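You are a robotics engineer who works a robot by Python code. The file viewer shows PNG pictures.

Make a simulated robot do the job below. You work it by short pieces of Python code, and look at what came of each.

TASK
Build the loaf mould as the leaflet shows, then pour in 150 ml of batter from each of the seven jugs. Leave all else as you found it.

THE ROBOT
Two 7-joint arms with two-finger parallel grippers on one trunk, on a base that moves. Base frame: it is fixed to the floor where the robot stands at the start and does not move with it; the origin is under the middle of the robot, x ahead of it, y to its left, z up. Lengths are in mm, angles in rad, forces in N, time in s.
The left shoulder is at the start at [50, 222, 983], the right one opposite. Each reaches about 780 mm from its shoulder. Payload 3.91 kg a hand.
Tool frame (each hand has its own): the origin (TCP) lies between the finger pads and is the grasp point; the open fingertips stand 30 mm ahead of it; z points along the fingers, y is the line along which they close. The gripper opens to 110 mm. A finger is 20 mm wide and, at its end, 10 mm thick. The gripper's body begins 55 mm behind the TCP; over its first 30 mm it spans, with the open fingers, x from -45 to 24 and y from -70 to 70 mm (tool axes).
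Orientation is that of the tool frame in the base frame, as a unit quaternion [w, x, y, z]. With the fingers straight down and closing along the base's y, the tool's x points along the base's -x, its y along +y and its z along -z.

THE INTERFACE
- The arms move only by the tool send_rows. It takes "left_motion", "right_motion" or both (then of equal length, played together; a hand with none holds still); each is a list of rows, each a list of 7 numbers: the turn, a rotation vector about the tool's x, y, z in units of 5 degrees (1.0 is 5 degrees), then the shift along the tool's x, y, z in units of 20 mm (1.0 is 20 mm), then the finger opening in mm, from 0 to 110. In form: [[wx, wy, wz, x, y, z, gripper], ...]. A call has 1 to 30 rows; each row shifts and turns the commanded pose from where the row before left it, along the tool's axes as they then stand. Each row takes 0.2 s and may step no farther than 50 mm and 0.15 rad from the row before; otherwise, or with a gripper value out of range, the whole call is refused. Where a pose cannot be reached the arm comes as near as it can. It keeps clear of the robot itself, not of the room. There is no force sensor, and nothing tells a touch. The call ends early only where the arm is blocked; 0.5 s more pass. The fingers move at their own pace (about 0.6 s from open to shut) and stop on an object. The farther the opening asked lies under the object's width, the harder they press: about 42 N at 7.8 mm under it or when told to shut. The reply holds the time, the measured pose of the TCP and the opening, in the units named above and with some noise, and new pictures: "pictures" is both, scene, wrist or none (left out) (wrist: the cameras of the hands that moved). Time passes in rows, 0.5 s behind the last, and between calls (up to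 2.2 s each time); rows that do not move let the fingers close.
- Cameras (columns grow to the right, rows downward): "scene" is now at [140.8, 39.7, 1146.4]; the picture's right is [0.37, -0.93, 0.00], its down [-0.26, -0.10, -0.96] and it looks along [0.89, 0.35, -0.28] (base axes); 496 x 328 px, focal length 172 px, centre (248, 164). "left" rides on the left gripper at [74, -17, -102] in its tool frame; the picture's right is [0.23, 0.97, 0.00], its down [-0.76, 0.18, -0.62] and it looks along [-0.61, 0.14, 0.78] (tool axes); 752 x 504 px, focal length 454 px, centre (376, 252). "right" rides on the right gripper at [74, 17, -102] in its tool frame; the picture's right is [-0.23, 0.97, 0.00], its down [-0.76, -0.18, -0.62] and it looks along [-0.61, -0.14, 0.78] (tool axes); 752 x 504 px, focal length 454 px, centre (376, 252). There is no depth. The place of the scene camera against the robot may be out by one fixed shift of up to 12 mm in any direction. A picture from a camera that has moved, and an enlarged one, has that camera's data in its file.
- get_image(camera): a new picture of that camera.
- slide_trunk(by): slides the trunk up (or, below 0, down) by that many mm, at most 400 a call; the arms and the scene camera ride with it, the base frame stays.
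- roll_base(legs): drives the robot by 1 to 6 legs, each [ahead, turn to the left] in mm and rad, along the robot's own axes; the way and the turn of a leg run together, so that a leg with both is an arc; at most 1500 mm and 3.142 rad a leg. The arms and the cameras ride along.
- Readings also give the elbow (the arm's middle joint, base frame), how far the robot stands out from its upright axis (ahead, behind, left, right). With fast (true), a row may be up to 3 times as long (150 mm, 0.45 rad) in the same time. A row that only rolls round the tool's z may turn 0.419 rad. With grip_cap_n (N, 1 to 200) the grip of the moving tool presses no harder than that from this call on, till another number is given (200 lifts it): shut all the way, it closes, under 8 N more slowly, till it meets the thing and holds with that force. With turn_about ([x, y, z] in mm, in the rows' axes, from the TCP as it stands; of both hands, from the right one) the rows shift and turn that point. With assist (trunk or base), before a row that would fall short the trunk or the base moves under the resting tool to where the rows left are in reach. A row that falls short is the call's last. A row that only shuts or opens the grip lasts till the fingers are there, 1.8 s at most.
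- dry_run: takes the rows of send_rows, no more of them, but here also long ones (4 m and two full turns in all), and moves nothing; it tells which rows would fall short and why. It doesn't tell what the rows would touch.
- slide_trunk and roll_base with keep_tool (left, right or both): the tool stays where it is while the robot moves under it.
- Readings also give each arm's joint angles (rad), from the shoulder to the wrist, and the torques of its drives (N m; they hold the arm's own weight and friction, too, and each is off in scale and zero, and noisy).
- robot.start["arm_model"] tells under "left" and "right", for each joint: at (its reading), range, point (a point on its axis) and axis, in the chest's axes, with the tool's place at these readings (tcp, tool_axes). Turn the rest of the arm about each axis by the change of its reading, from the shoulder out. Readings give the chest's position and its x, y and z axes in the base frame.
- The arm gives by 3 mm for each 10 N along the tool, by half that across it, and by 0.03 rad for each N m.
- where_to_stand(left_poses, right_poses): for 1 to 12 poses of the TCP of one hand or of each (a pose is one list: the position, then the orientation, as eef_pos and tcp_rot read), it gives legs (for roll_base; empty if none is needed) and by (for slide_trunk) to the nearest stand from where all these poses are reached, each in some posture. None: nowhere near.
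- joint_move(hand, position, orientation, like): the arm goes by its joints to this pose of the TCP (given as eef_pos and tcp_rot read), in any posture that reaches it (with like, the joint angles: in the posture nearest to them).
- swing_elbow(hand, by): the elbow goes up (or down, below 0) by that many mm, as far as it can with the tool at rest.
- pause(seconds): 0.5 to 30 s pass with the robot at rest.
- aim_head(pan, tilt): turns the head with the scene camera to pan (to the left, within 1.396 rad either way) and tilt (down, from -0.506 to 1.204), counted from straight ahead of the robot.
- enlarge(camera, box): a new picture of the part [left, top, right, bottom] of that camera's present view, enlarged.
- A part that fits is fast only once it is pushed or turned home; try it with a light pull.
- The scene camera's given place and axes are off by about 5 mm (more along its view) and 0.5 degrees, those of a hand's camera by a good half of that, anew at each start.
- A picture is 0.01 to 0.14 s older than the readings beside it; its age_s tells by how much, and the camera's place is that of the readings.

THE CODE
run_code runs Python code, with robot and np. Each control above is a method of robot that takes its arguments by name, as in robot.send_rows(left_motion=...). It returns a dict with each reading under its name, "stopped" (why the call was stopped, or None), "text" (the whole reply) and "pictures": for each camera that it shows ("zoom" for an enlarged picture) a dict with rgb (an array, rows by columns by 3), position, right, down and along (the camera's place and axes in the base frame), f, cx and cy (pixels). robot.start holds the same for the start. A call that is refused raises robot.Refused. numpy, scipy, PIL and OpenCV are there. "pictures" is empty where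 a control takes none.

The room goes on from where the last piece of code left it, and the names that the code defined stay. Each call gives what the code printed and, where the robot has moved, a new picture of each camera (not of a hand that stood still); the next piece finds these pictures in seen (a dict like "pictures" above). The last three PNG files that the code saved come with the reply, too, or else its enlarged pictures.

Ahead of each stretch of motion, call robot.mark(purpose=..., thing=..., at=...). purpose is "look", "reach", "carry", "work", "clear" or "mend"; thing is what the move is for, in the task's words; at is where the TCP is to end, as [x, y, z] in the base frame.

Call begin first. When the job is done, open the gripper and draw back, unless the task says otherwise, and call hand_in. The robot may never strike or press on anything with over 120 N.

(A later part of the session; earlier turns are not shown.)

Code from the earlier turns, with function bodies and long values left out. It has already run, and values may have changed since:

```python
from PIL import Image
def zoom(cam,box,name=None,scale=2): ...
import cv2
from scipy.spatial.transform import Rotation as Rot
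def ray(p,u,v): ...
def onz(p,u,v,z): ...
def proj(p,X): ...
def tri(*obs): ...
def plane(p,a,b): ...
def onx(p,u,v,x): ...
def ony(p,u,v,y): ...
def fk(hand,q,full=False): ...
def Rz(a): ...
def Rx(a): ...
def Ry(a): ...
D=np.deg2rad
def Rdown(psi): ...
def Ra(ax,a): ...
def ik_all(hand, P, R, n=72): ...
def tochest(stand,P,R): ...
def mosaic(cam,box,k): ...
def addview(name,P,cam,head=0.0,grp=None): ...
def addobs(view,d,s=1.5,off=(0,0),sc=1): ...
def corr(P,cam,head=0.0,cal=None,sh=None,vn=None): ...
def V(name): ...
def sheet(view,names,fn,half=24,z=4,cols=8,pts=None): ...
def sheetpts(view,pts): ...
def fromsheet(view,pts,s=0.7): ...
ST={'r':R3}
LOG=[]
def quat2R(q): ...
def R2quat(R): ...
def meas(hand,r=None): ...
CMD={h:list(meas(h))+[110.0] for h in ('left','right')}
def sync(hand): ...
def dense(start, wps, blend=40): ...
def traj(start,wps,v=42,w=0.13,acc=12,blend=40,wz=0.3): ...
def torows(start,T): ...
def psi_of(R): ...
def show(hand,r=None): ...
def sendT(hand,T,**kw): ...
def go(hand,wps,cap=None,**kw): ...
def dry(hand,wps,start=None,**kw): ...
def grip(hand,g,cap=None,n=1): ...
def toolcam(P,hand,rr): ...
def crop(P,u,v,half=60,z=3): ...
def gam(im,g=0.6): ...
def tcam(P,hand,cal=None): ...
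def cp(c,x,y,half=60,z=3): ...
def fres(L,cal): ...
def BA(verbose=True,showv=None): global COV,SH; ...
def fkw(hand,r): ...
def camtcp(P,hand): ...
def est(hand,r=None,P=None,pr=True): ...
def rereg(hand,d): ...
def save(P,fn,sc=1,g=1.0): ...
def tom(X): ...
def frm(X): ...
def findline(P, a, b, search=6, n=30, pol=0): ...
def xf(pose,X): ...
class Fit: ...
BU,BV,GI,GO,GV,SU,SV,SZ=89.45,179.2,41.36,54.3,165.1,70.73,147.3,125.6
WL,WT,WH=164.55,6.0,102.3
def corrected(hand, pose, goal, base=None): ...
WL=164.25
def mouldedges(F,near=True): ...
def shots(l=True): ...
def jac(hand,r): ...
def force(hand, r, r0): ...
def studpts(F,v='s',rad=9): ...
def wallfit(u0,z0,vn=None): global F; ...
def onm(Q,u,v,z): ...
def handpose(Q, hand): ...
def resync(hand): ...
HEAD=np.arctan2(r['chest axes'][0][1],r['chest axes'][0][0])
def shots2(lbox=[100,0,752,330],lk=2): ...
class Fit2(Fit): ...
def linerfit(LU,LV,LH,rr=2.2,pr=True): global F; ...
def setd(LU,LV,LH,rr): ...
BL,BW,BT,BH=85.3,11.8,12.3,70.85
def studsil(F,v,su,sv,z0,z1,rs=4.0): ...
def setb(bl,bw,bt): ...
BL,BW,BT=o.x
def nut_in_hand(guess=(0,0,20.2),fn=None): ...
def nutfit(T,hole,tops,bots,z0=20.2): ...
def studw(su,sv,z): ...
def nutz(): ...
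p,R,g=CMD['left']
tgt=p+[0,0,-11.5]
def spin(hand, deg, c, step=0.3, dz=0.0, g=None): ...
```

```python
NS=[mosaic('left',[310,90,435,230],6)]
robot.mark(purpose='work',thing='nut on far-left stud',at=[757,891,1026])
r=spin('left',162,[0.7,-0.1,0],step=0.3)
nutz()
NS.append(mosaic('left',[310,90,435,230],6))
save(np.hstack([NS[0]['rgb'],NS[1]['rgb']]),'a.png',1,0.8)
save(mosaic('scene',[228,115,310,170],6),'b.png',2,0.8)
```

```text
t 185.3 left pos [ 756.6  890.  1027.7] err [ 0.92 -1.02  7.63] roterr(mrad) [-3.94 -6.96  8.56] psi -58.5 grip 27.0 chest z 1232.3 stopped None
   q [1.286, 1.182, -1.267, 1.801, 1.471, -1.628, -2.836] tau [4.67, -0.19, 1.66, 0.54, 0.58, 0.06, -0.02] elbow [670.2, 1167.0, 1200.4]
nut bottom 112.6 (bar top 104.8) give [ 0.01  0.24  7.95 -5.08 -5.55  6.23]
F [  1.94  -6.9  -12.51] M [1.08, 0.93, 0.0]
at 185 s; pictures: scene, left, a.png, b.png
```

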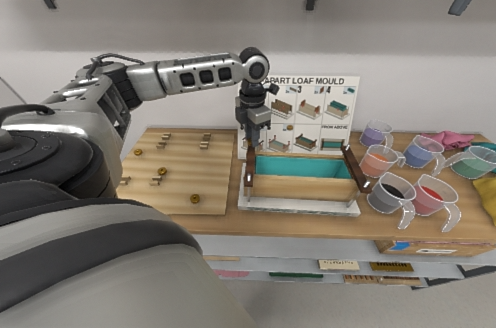

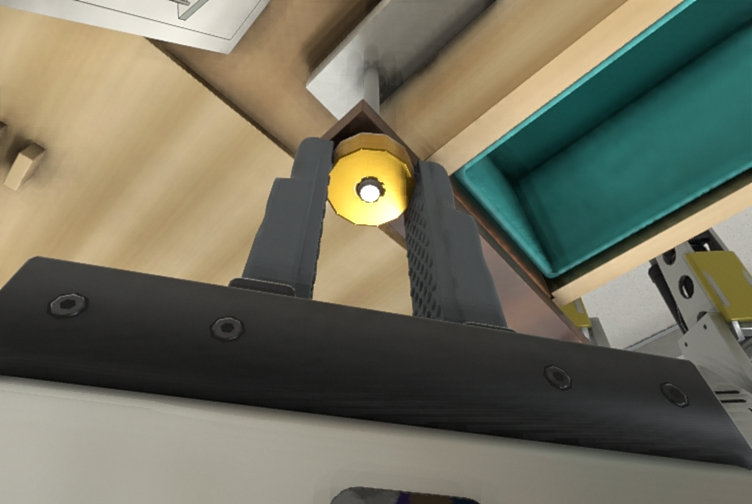

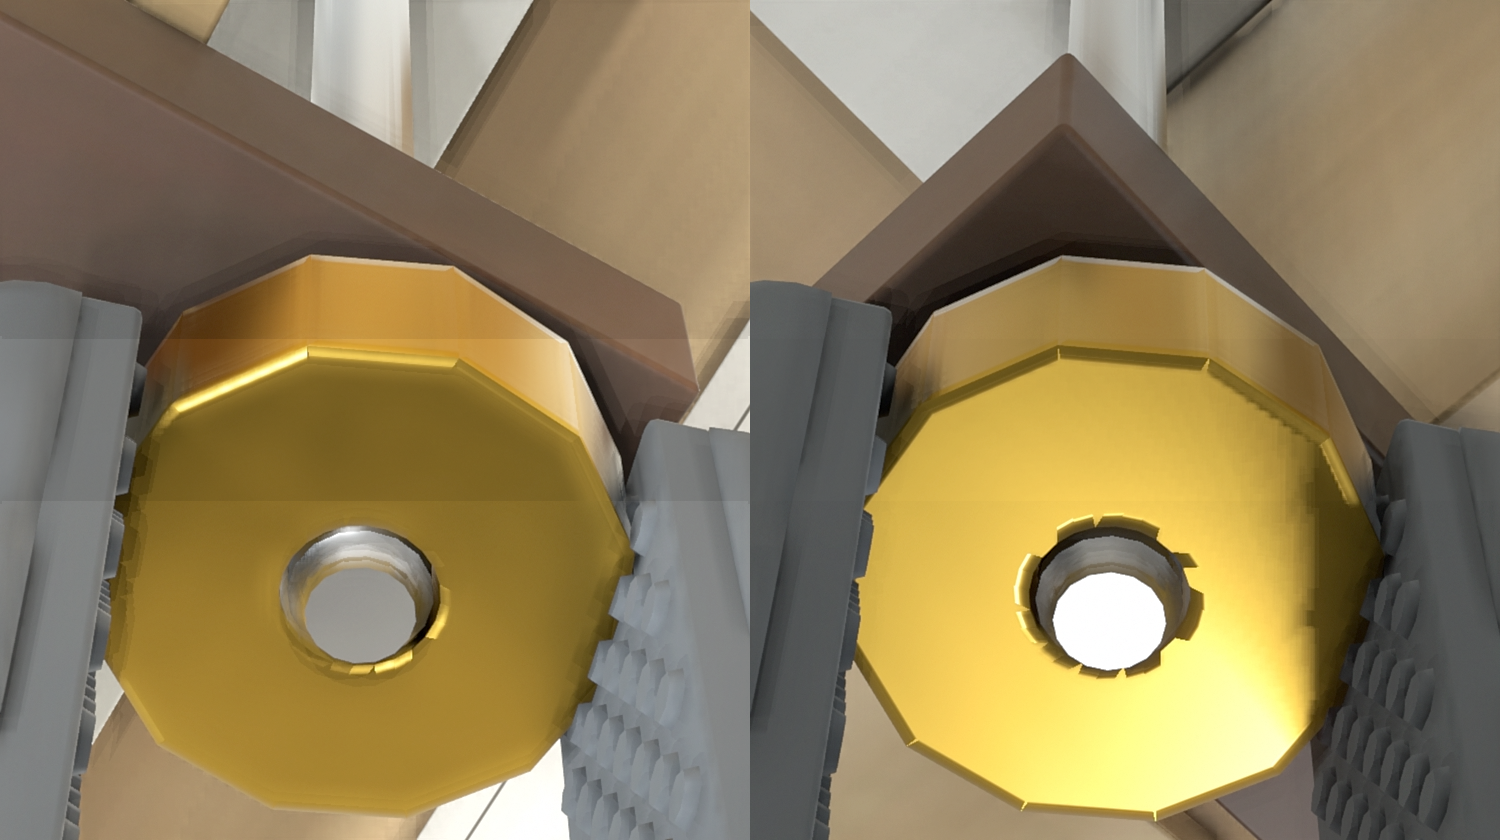

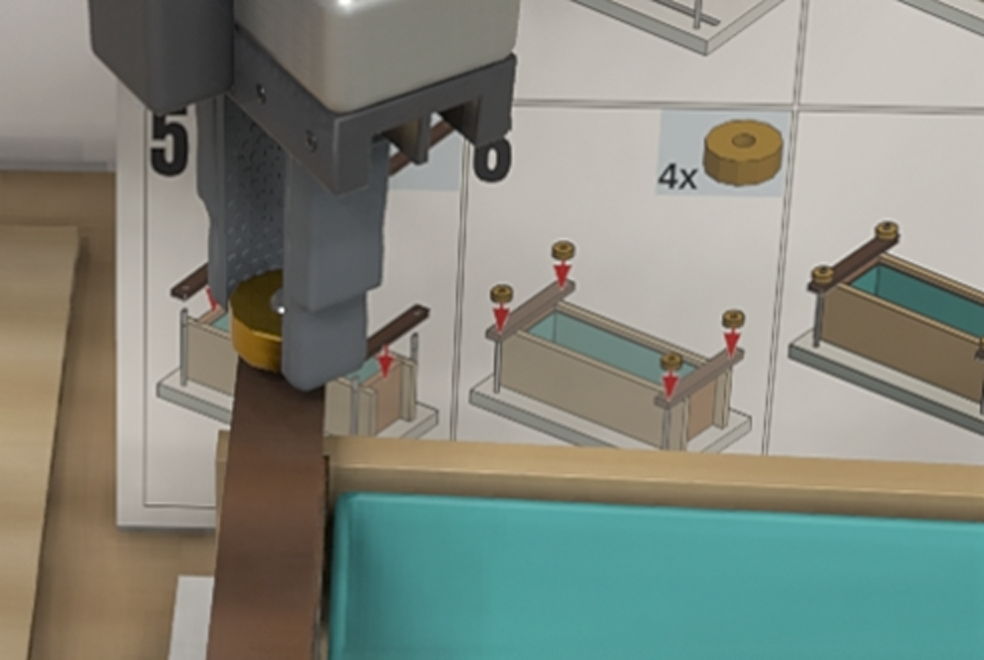

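```python
S=corr(mosaic('scene',[228,115,392,225],6),'scene',HEAD)
im=cv2.resize(gam(S['rgb'],0.7),None,fx=3,fy=3,interpolation=cv2.INTER_CUBIC).copy()
def circ(im,P,c,r,col,sc=1,n=48):
    a=np.linspace(0,2*np.pi,n);X=np.array(c)+np.stack([r*np.cos(a),r*np.sin(a),0*a],1);q=(proj(P,X)+0.5)*sc-0.5
    cv2.polylines(im,[np.round(q*16).astype(np.int32)],False,col,1,cv2.LINE_AA,4)
for z,col in ((112.6,(255,0,0)),(123.9,(255,0,0)),(104.8,(0,255,0))):
    circ(im,S,studw(1,1,z),14.5,col,3)
for su,sv in ((1,1),(-1,1)): circ(im,S,studw(su,sv,SZ),3,(0,0,255),3);circ(im,S,studw(su,sv,104.8),5,(0,255,0),3)
Image.fromarray(im[300:1300,200:700]).save('a.png')
save(mosaic('scene',[288,130,320,152],12),'b.png',4,0.9)
```

```text
at 185 s; pictures: a.png, b.png
```

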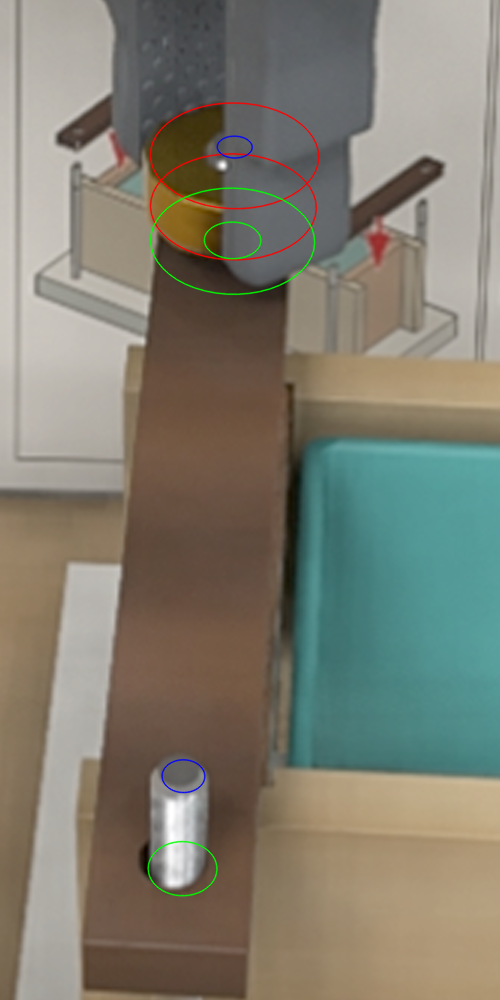

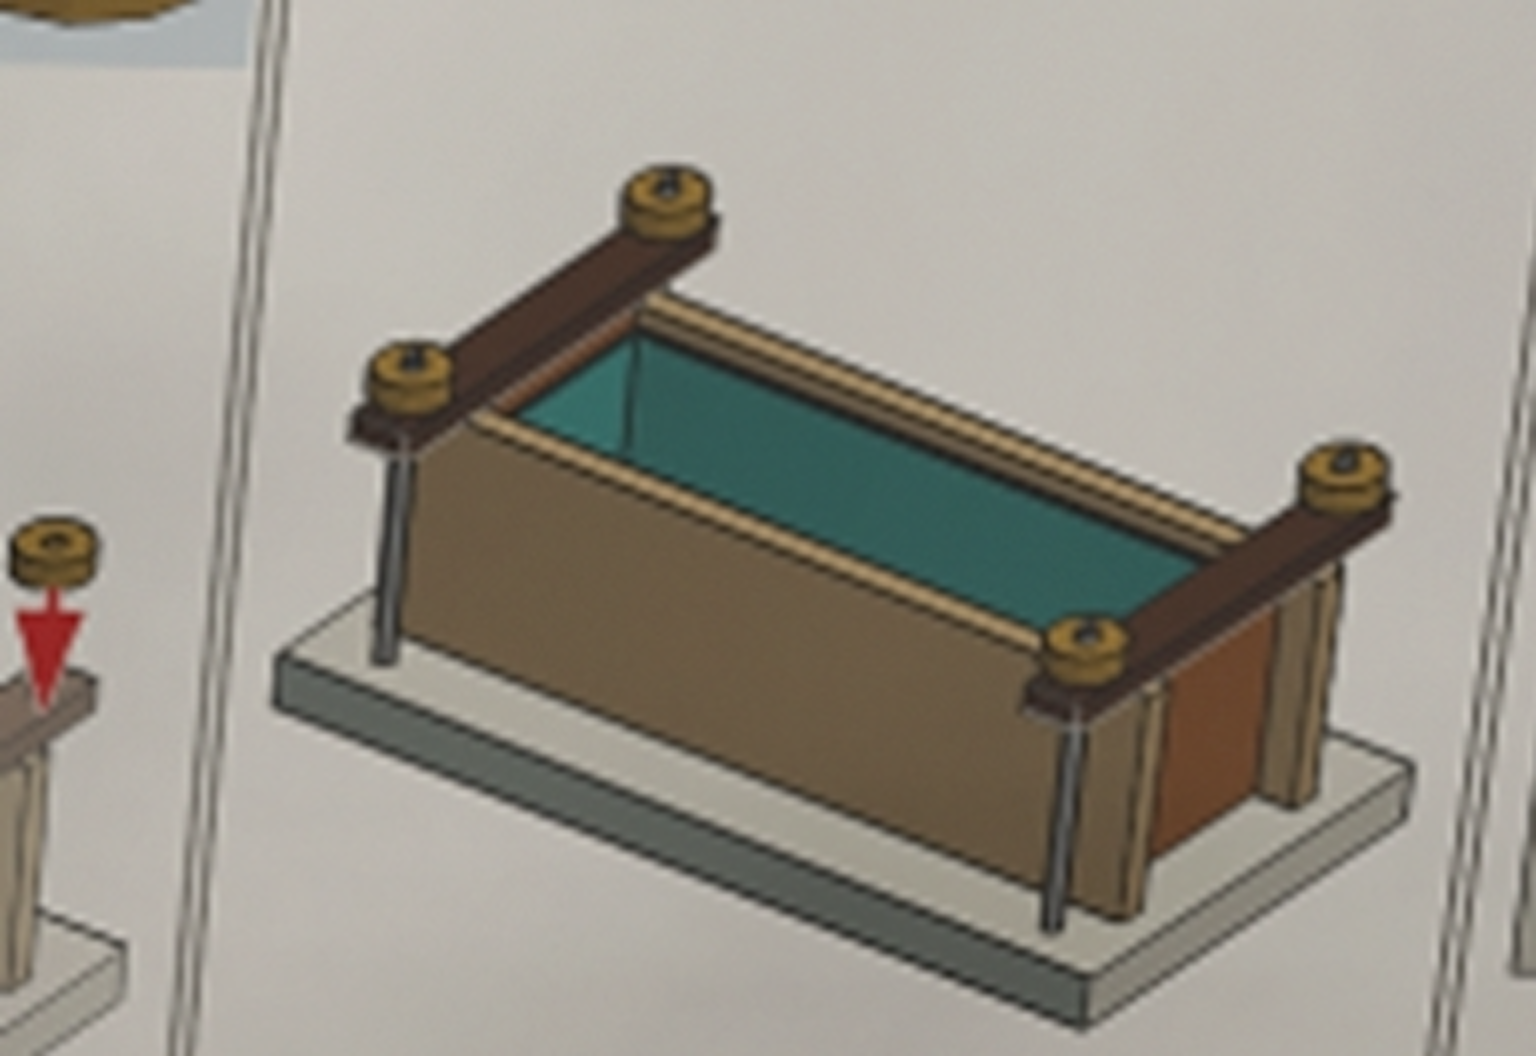

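```python
p,R,g=CMD['left']
tgt=p+[0,0,11.0]
robot.mark(purpose='work',thing='nut on far-left stud',at=[float(x) for x in tgt])
go('left',[(tgt,R,0)],v=6,acc=6)
nutz()
NS.append(mosaic('left',[310,90,435,230],6))
save(np.hstack([NS[1]['rgb'],NS[2]['rgb']]),'a.png',1,0.8)
print(robot.start['arm_model']['left'] if 0 else [j['range'] for j in robot.start['arm_model']['left']['joints']] if 'joints' in robot.start['arm_model']['left'] else robot.start['arm_model']['left'].keys())
```

```text
3 rows
t 186.1 left pos [ 756.7  889.9 1027.7] err [ 1.02 -1.12 -3.37] roterr(mrad) [-0.98 -1.74  3.11] psi -58.8 grip 27.0 chest z 1231.1 stopped None
   q [1.288, 1.183, -1.265, 1.806, 1.475, -1.634, -2.833] tau [12.55, 1.84, 7.6, 1.37, 0.52, -0.41, 0.03] elbow [670.2, 1167.0, 1200.4]
nut bottom 112.0 (bar top 104.8) give [-0.03  0.64 -3.57 -1.89 -1.57  4.26]
F [-0.55 -2.62  9.05] M [0.76, 0.53, 0.05]
dict_keys(['at', 'range', 'point', 'axis', 'slides', 'tcp', 'tool_axes'])
at 186 s; pictures: scene, a.png
```

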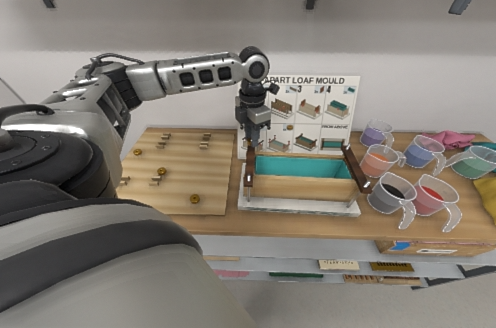

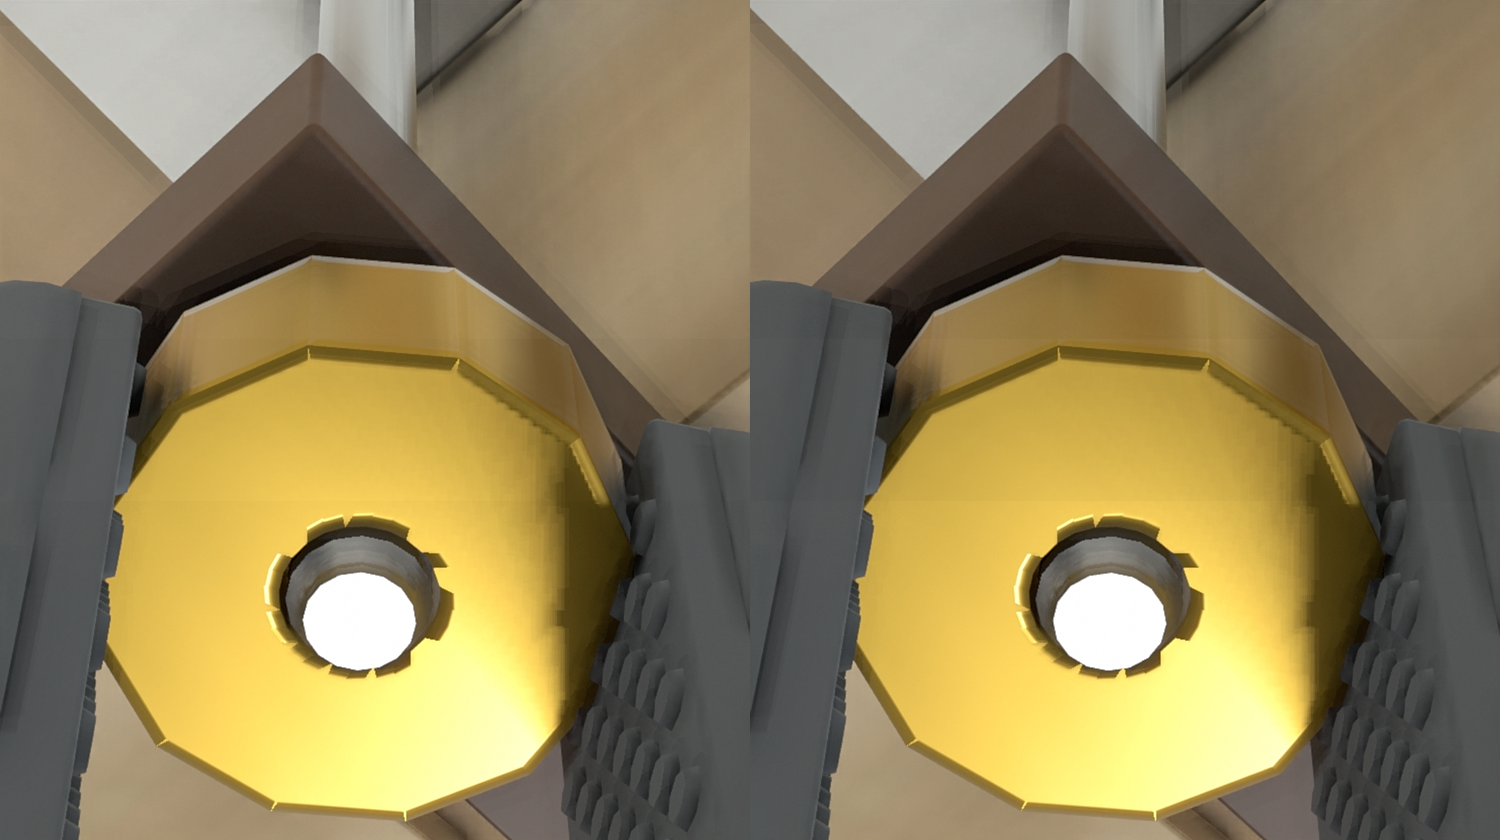

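```python
def rollrows(a,g,step=0.40,dz0=0.0,dz1=0.0):
    s=np.sign(a);e=0.14;n=int(np.ceil((abs(a)-2*e)/step));m=(abs(a)-2*e)/n
    return [[0,0,s*e/D(5),0,0,dz0/20,g]]+[[0,0,s*m/D(5),0,0,0,g]]*n+[[0,0,s*e/D(5),0,0,dz1/20,g]]
def play(hand,rows,c=(0,0,0),pr=True,**kw):
    rows=[[float(x) for x in w] for w in rows];c=np.array(c,float)
    r=robot.send_rows(**{hand+'_motion':rows},turn_about=[float(x) for x in c],**kw);ST['r']=r
    p,R,g=CMD[hand];pc_=p+R@c
    for w in rows:
        pc_=pc_+R@np.array(w[3:6])*20;R=R@Rot.from_rotvec(np.array(w[:3])*D(5)).as_matrix();g=w[6]
    CMD[hand]=[pc_-R@c,R,g];LOG.append((hand,list(CMD[hand]),{a:b for a,b in r.items() if a!='pictures'}))
    if r['stopped']: print(r['text'])
    if pr: show(hand)
    return r
print(robot.start['arm_model']['left']['range'])
print(robot.dry_run(left_motion=[[0,0,-33,0,0,0,37]]*2)['text'])
NC=[0.7,-0.1,0]
robot.mark(purpose='work',thing='nut on far-left stud',at=[757,891,1026])
rows=[[0,0,0,0,0,3.3/20,27],[0,0,0,0,0,0,37]]+rollrows(-D(330),37)+[[0,0,0,0,0,0,25.5]]
play('left',rows,NC);nutz()
NS.append(mosaic('left',[310,90,435,230],6))
save(np.hstack([NS[2]['rgb'],NS[3]['rgb']]),'a.png',1,0.8)
```

```text
[[-1.15192, 2.96706], [-0.40143, 2.56563], [-2.56563, 2.56563], [0.03491, 2.51327], [-2.86234, 2.86234], [-2.00713, 2.00713], [-3.00197, 3.00197]]
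every row is in reach
t 190.7 left pos [ 756.8  890.1 1027.5] err [ 0.79 -1.07 -0.27] roterr(mrad) [5.66 0.05 5.18] psi -88.7 grip 28.7 chest z 1236.0 stopped None
   q [1.208, 1.168, -1.178, 1.798, 1.447, -1.66, 2.918] tau [9.9, 2.09, 5.35, 0.64, 0.05, -0.08, 0.06] elbow [665.9, 1163.1, 1195.3]
nut bottom 112.8 (bar top 104.8) give [-0.63  0.04  0.48  3.6   1.24  4.38]
F [ 1.19 -2.15  0.28] M [0.46, 0.33, 0.08]
at 191 s; pictures: scene, left, a.png
```

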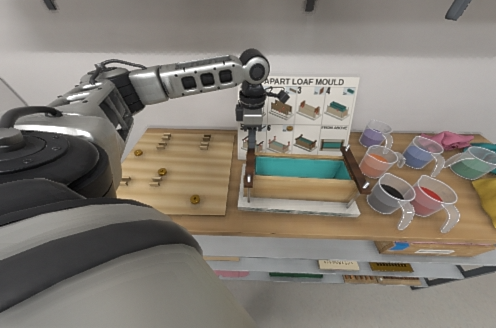

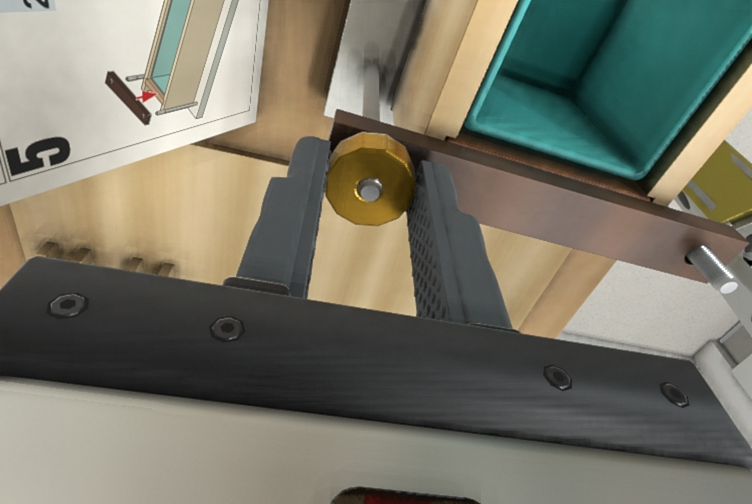

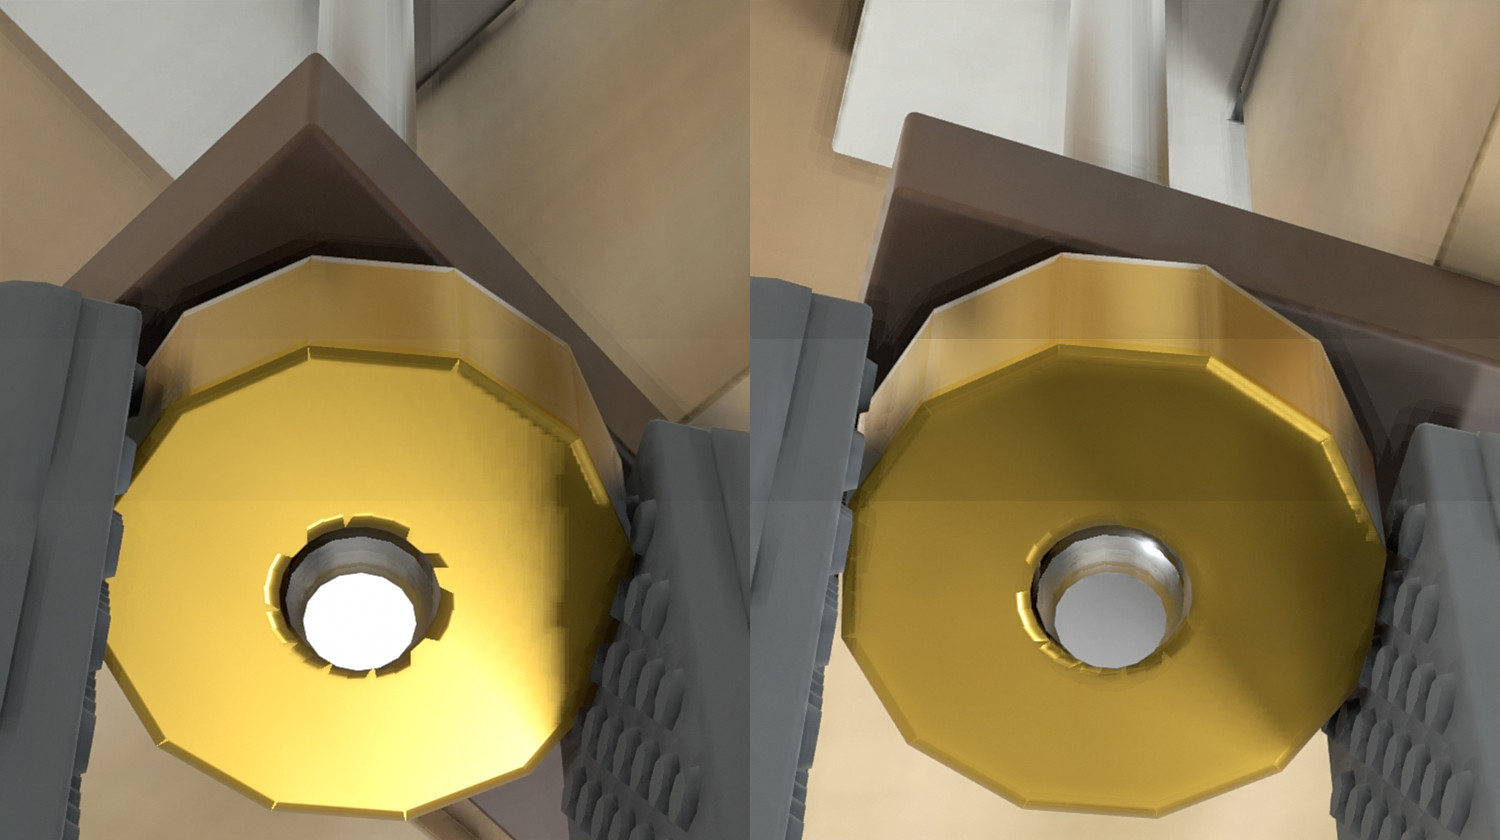

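```python
robot.mark(purpose='work',thing='nut on far-left stud',at=[757,891,1026])
play('left',rollrows(D(330),25.5,dz0=0.8,dz1=0.5),NC);nutz()
NS.append(mosaic('left',[310,90,435,230],6))
save(np.hstack([NS[-2]['rgb'],NS[-1]['rgb']]),'a.png',1,0.8)
```

```text
t 194.3 left pos [ 757.   891.  1026.1] err [ 1.32 -0.02 -0.37] roterr(mrad) [ 0.76 -2.73 -1.35] psi -59.1 grip 28.6 chest z 1231.7 stopped None
   q [1.297, 1.183, -1.283, 1.803, 1.477, -1.627, -2.843] tau [9.64, 1.5, 5.79, 0.74, 0.12, 0.11, -0.01] elbow [669.6, 1166.0, 1202.2]
nut bottom 111.1 (bar top 104.8) give [-0.4   0.56  0.08  0.46 -0.69 -2.72]
F [ 1.55 -3.51  0.18] M [0.5, 0.41, 0.01]
at 194 s; pictures: scene, left, a.png
```

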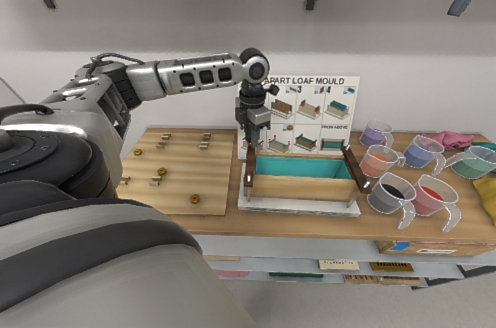

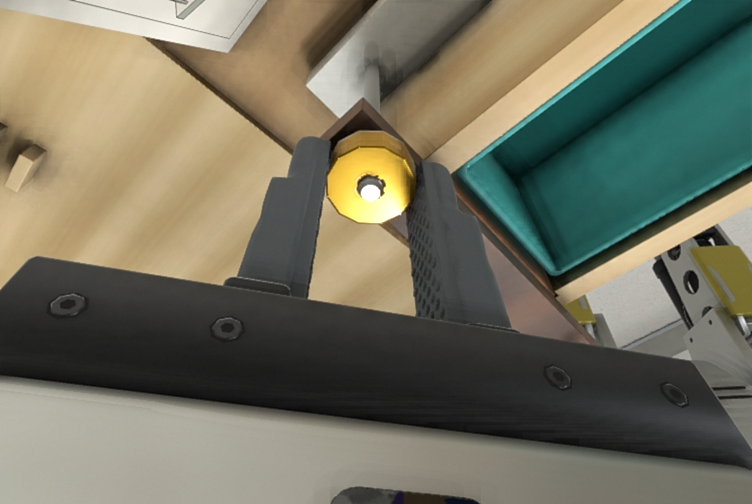

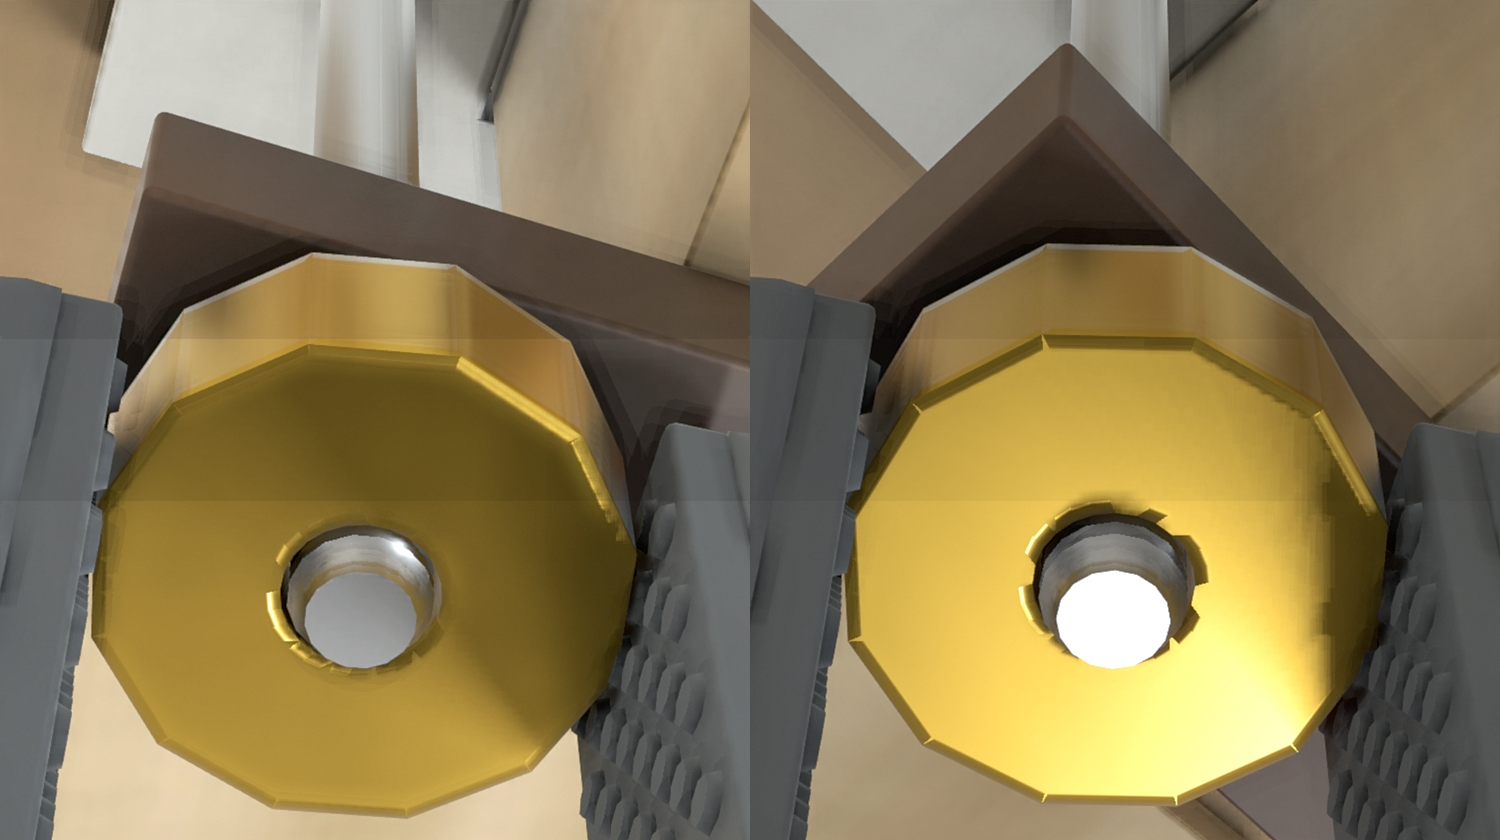

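```python
def stroke(deg=330,g=24.0,back=330,c=None,dz=1.15):
    c=NC if c is None else c
    play('left',[[0,0,0,0,0,0,37]]+rollrows(-D(back),37)+[[0,0,0,0,0,0,g]],c,pr=False)
    k=dz*deg/330
    play('left',rollrows(D(deg),g,dz0=k*0.6,dz1=k*0.4),c);nutz()
    NS.append(mosaic('left',[310,90,435,230],6))
    save(np.hstack([NS[-2]['rgb'],NS[-1]['rgb']]),'a.png',0.75,0.8)
robot.mark(purpose='work',thing='nut on far-left stud',at=[757,891,1025])
stroke()
```

```text
t 202.5 left pos [ 757.6  891.  1025.4] err [ 1.92 -0.02  0.08] roterr(mrad) [0.23 4.47 3.11] psi -58.8 grip 28.9 chest z 1233.6 stopped None
   q [1.299, 1.183, -1.293, 1.796, 1.48, -1.618, -2.84] tau [9.75, 1.27, 5.76, 0.53, 0.03, 0.04, -0.04] elbow [669.6, 1165.0, 1205.0]
nut bottom 110.1 (bar top 104.8) give [ 0.11  0.46  0.28 -0.29  4.09  3.39]
F [ 2.83 -4.71  0.29] M [0.82, 0.59, -0.02]
at 203 s; pictures: scene, a.png
```

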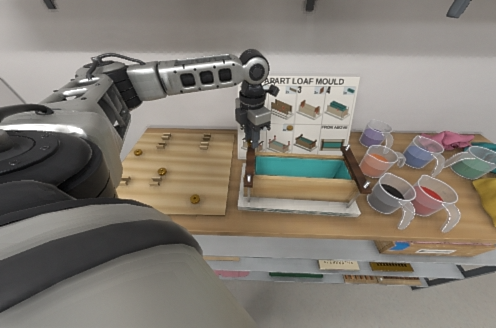

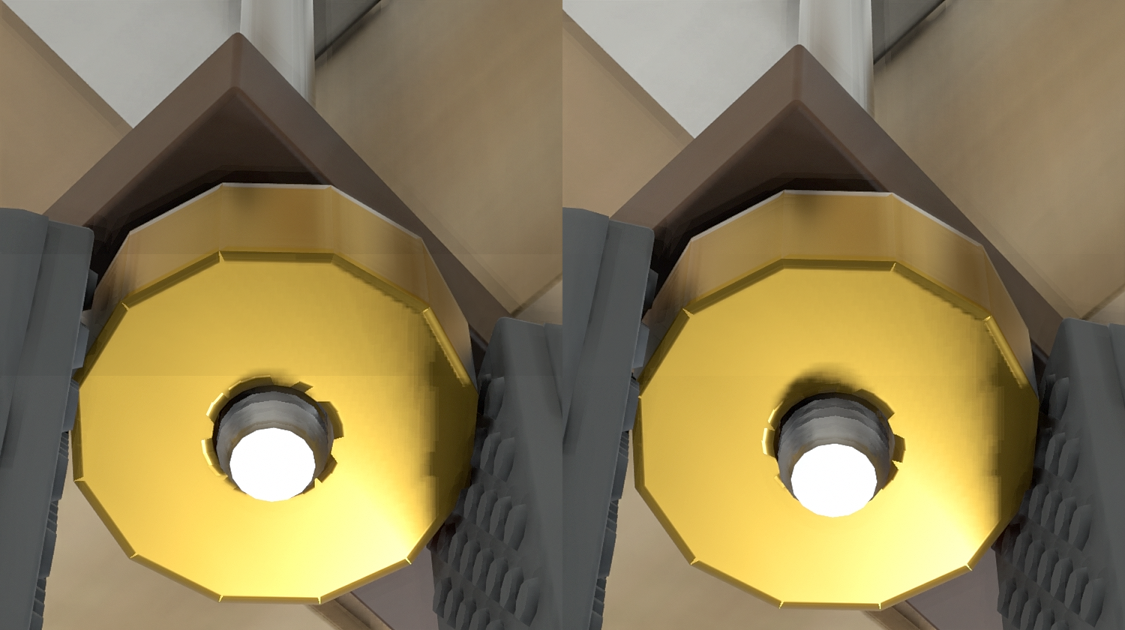

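```python
robot.mark(purpose='work',thing='nut on far-left stud',at=[757,891,1024])
stroke()
```

```text
t 210.9 left pos [ 756.9  890.4 1025. ] err [ 1.22 -0.62  0.83] roterr(mrad) [-2.95 -5.22  3.11] psi -58.8 grip 27.4 chest z 1233.4 stopped None
   q [1.306, 1.187, -1.307, 1.805, 1.475, -1.606, -2.836] tau [9.16, 0.5, 5.38, 1.62, 0.35, -0.1, -0.06] elbow [669.1, 1166.5, 1202.9]
nut bottom 108.9 (bar top 104.8) give [-0.58 -0.02  0.23 -3.2  -3.58  2.22]
F [-1.17 -4.89 -0.17] M [0.92, 0.17, -0.04]
at 211 s; pictures: scene, a.png
```

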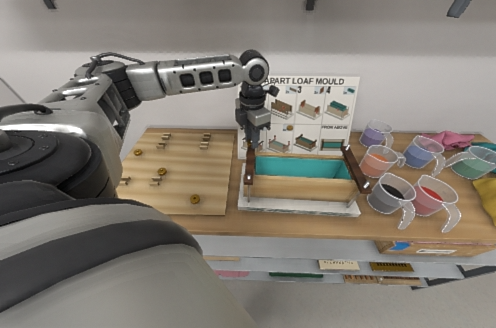

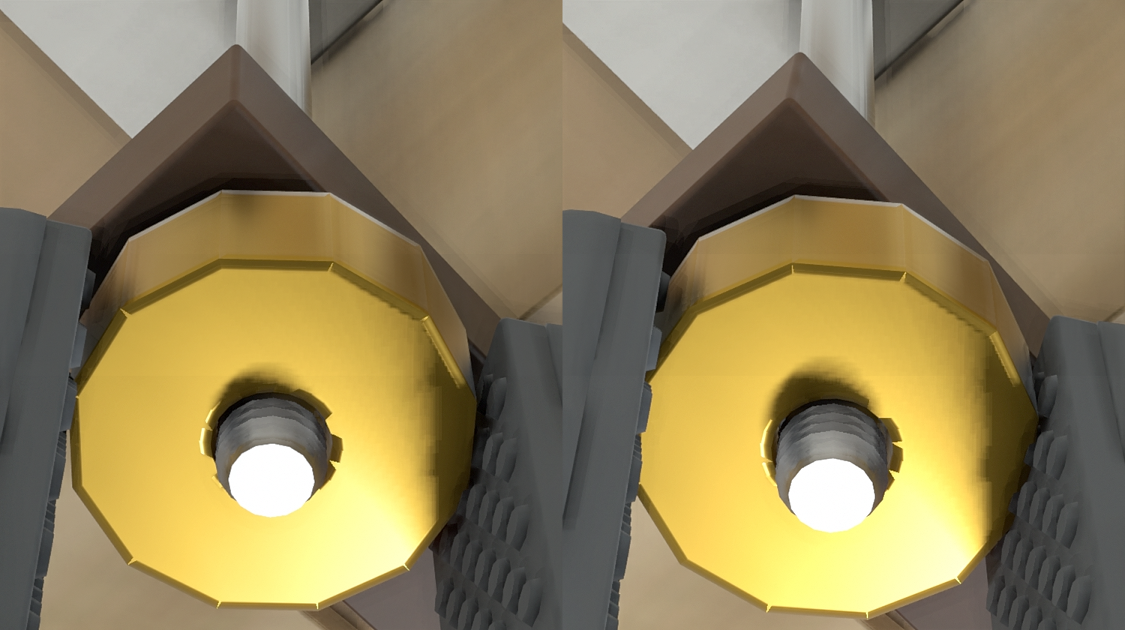

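```python
robot.mark(purpose='work',thing='nut on far-left stud',at=[757,891,1023])
stroke()
```

```text
t 219.2 left pos [ 756.9  890.5 1024.8] err [ 1.22 -0.52  1.78] roterr(mrad) [ 1.74 -0.99 12.05] psi -58.3 grip 28.2 chest z 1233.1 stopped None
   q [1.272, 1.182, -1.265, 1.799, 1.468, -1.623, -2.829] tau [9.64, 1.6, 5.67, 1.14, -0.03, 0.02, -0.33] elbow [667.4, 1163.3, 1198.1]
nut bottom 108.4 (bar top 104.8) give [ 0.07  0.12  0.84 -0.3   0.43 13.52]
F [ 0.85 -2.2   0.09] M [0.38, 0.14, -0.31]
at 219 s; pictures: scene, a.png
```

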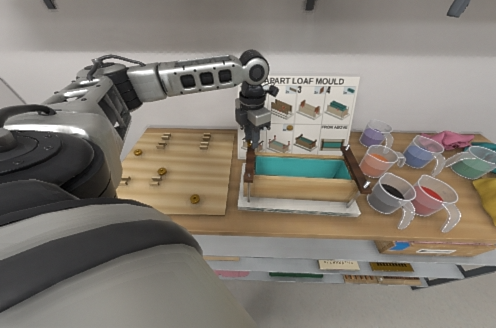

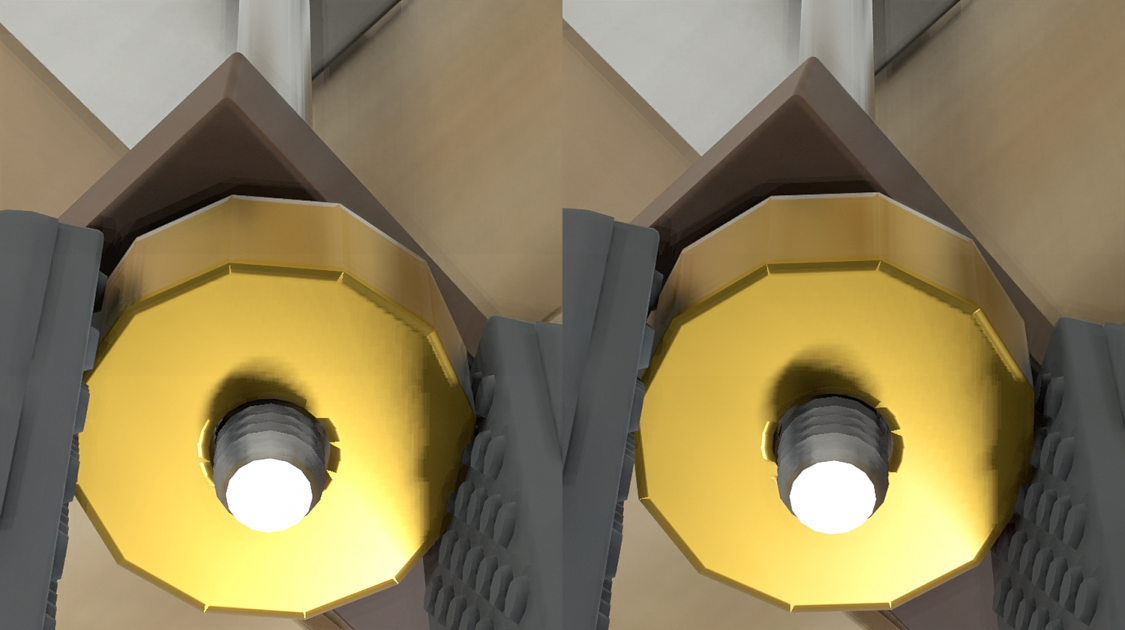

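```python
robot.mark(purpose='work',thing='nut on far-left stud',at=[757,891,1024])
S1=mosaic('scene',[228,115,392,225],6)
play('left',[[0,0,0,0,0,0,0],[0,0,0.7,0,0,-0.8/20,0],[0,0,0.7,0,0,0,0]],NC);nutz()
NS.append(mosaic('left',[310,90,435,230],6))
save(np.hstack([NS[-2]['rgb'],NS[-1]['rgb']]),'a.png',1,0.8)
S2=mosaic('scene',[228,115,392,225],6);save(S2,'b.png',1,0.8)
```

```text
t 220.5 left pos [ 756.9  890.5 1024.7] err [ 1.15 -0.57  0.88] roterr(mrad) [-1.68  1.09 23.06] psi -64.7 grip 28.0 chest z 1231.2 stopped None
   q [1.325, 1.187, -1.323, 1.799, 1.487, -1.609, -2.943] tau [10.9, 0.98, 6.27, 1.0, -0.31, -0.17, -0.49] elbow [668.4, 1162.7, 1203.3]
nut bottom 108.7 (bar top 104.8) give [-0.29  0.87  0.31 -1.88  1.4  21.42]
F [ 3.03 -4.91  2.9 ] M [1.15, 0.33, -0.47]
at 221 s; pictures: scene, left, a.png, b.png
```

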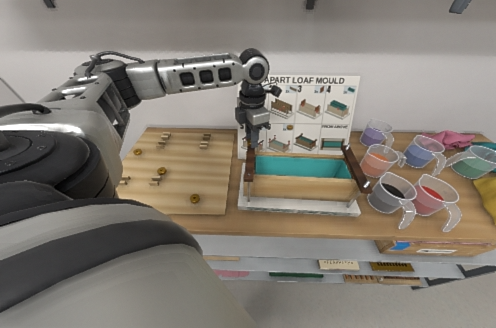

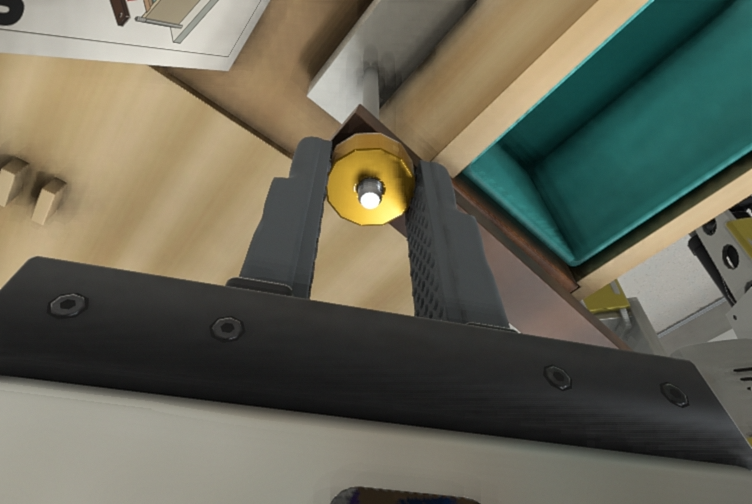

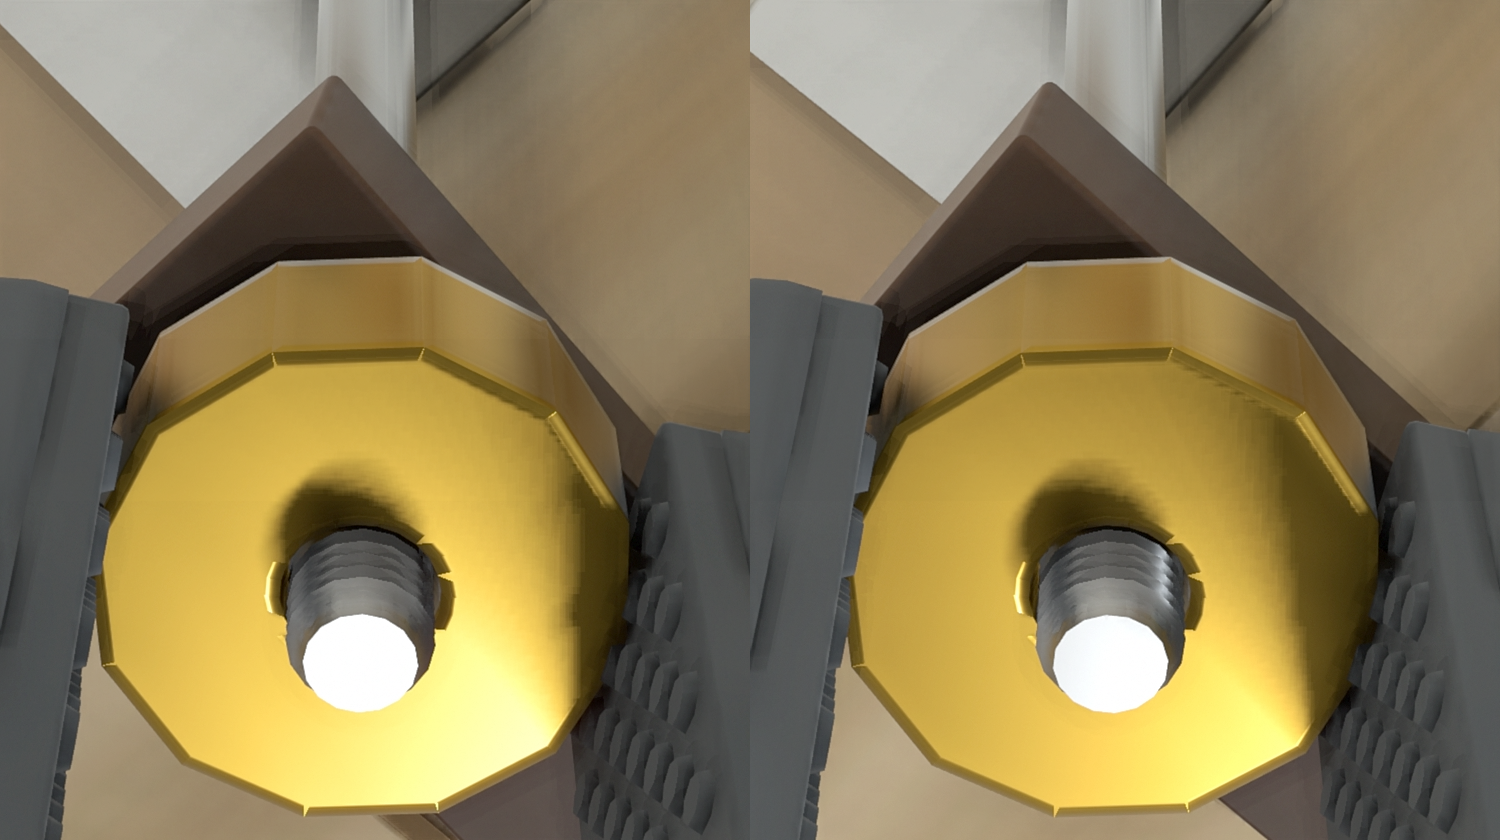

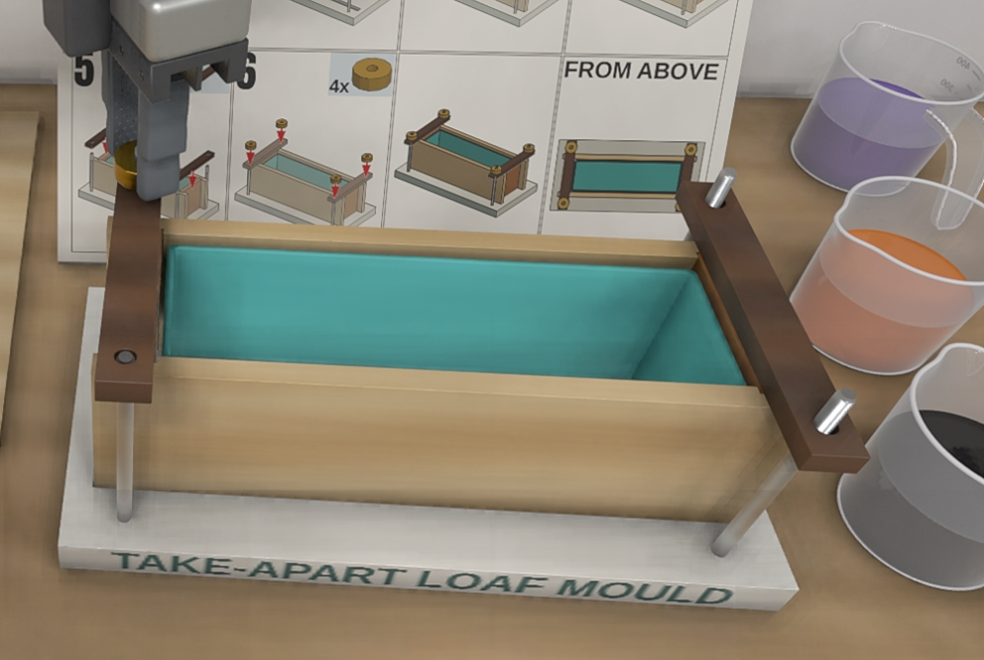

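```python
S=corr(mosaic('scene',[228,115,290,205],6),'scene',HEAD)
im=cv2.resize(gam(S['rgb'],0.7),None,fx=2.5,fy=2.5,interpolation=cv2.INTER_CUBIC)
Image.fromarray(im).save('a.png')
save(mosaic('left',[250,40,620,400],3),'b.png',1,0.7)
print(dict(BU=BU,BV=BV,GI=GI,GO=GO,GV=GV,SU=SU,SV=SV,SZ=SZ,WL=WL,WT=WT,WH=WH,BL=BL,BW=BW,BT=BT,BH=BH))
print(tom(S['position']))
```

```text
{'BU': 89.45, 'BV': 179.2, 'GI': 41.36, 'GO': 54.3, 'GV': 165.1, 'SU': 70.73, 'SV': 147.3, 'SZ': 125.6, 'WL': 164.25, 'WT': 6.0, 'WH': 102.3, 'BL': np.float64(86.79209934063731), 'BW': np.float64(11.915206270248966), 'BT': np.float64(11.1934050951096), 'BH': 70.85}
[-350.79  131.59  458.71]
at 221 s; pictures: a.png, b.png
```

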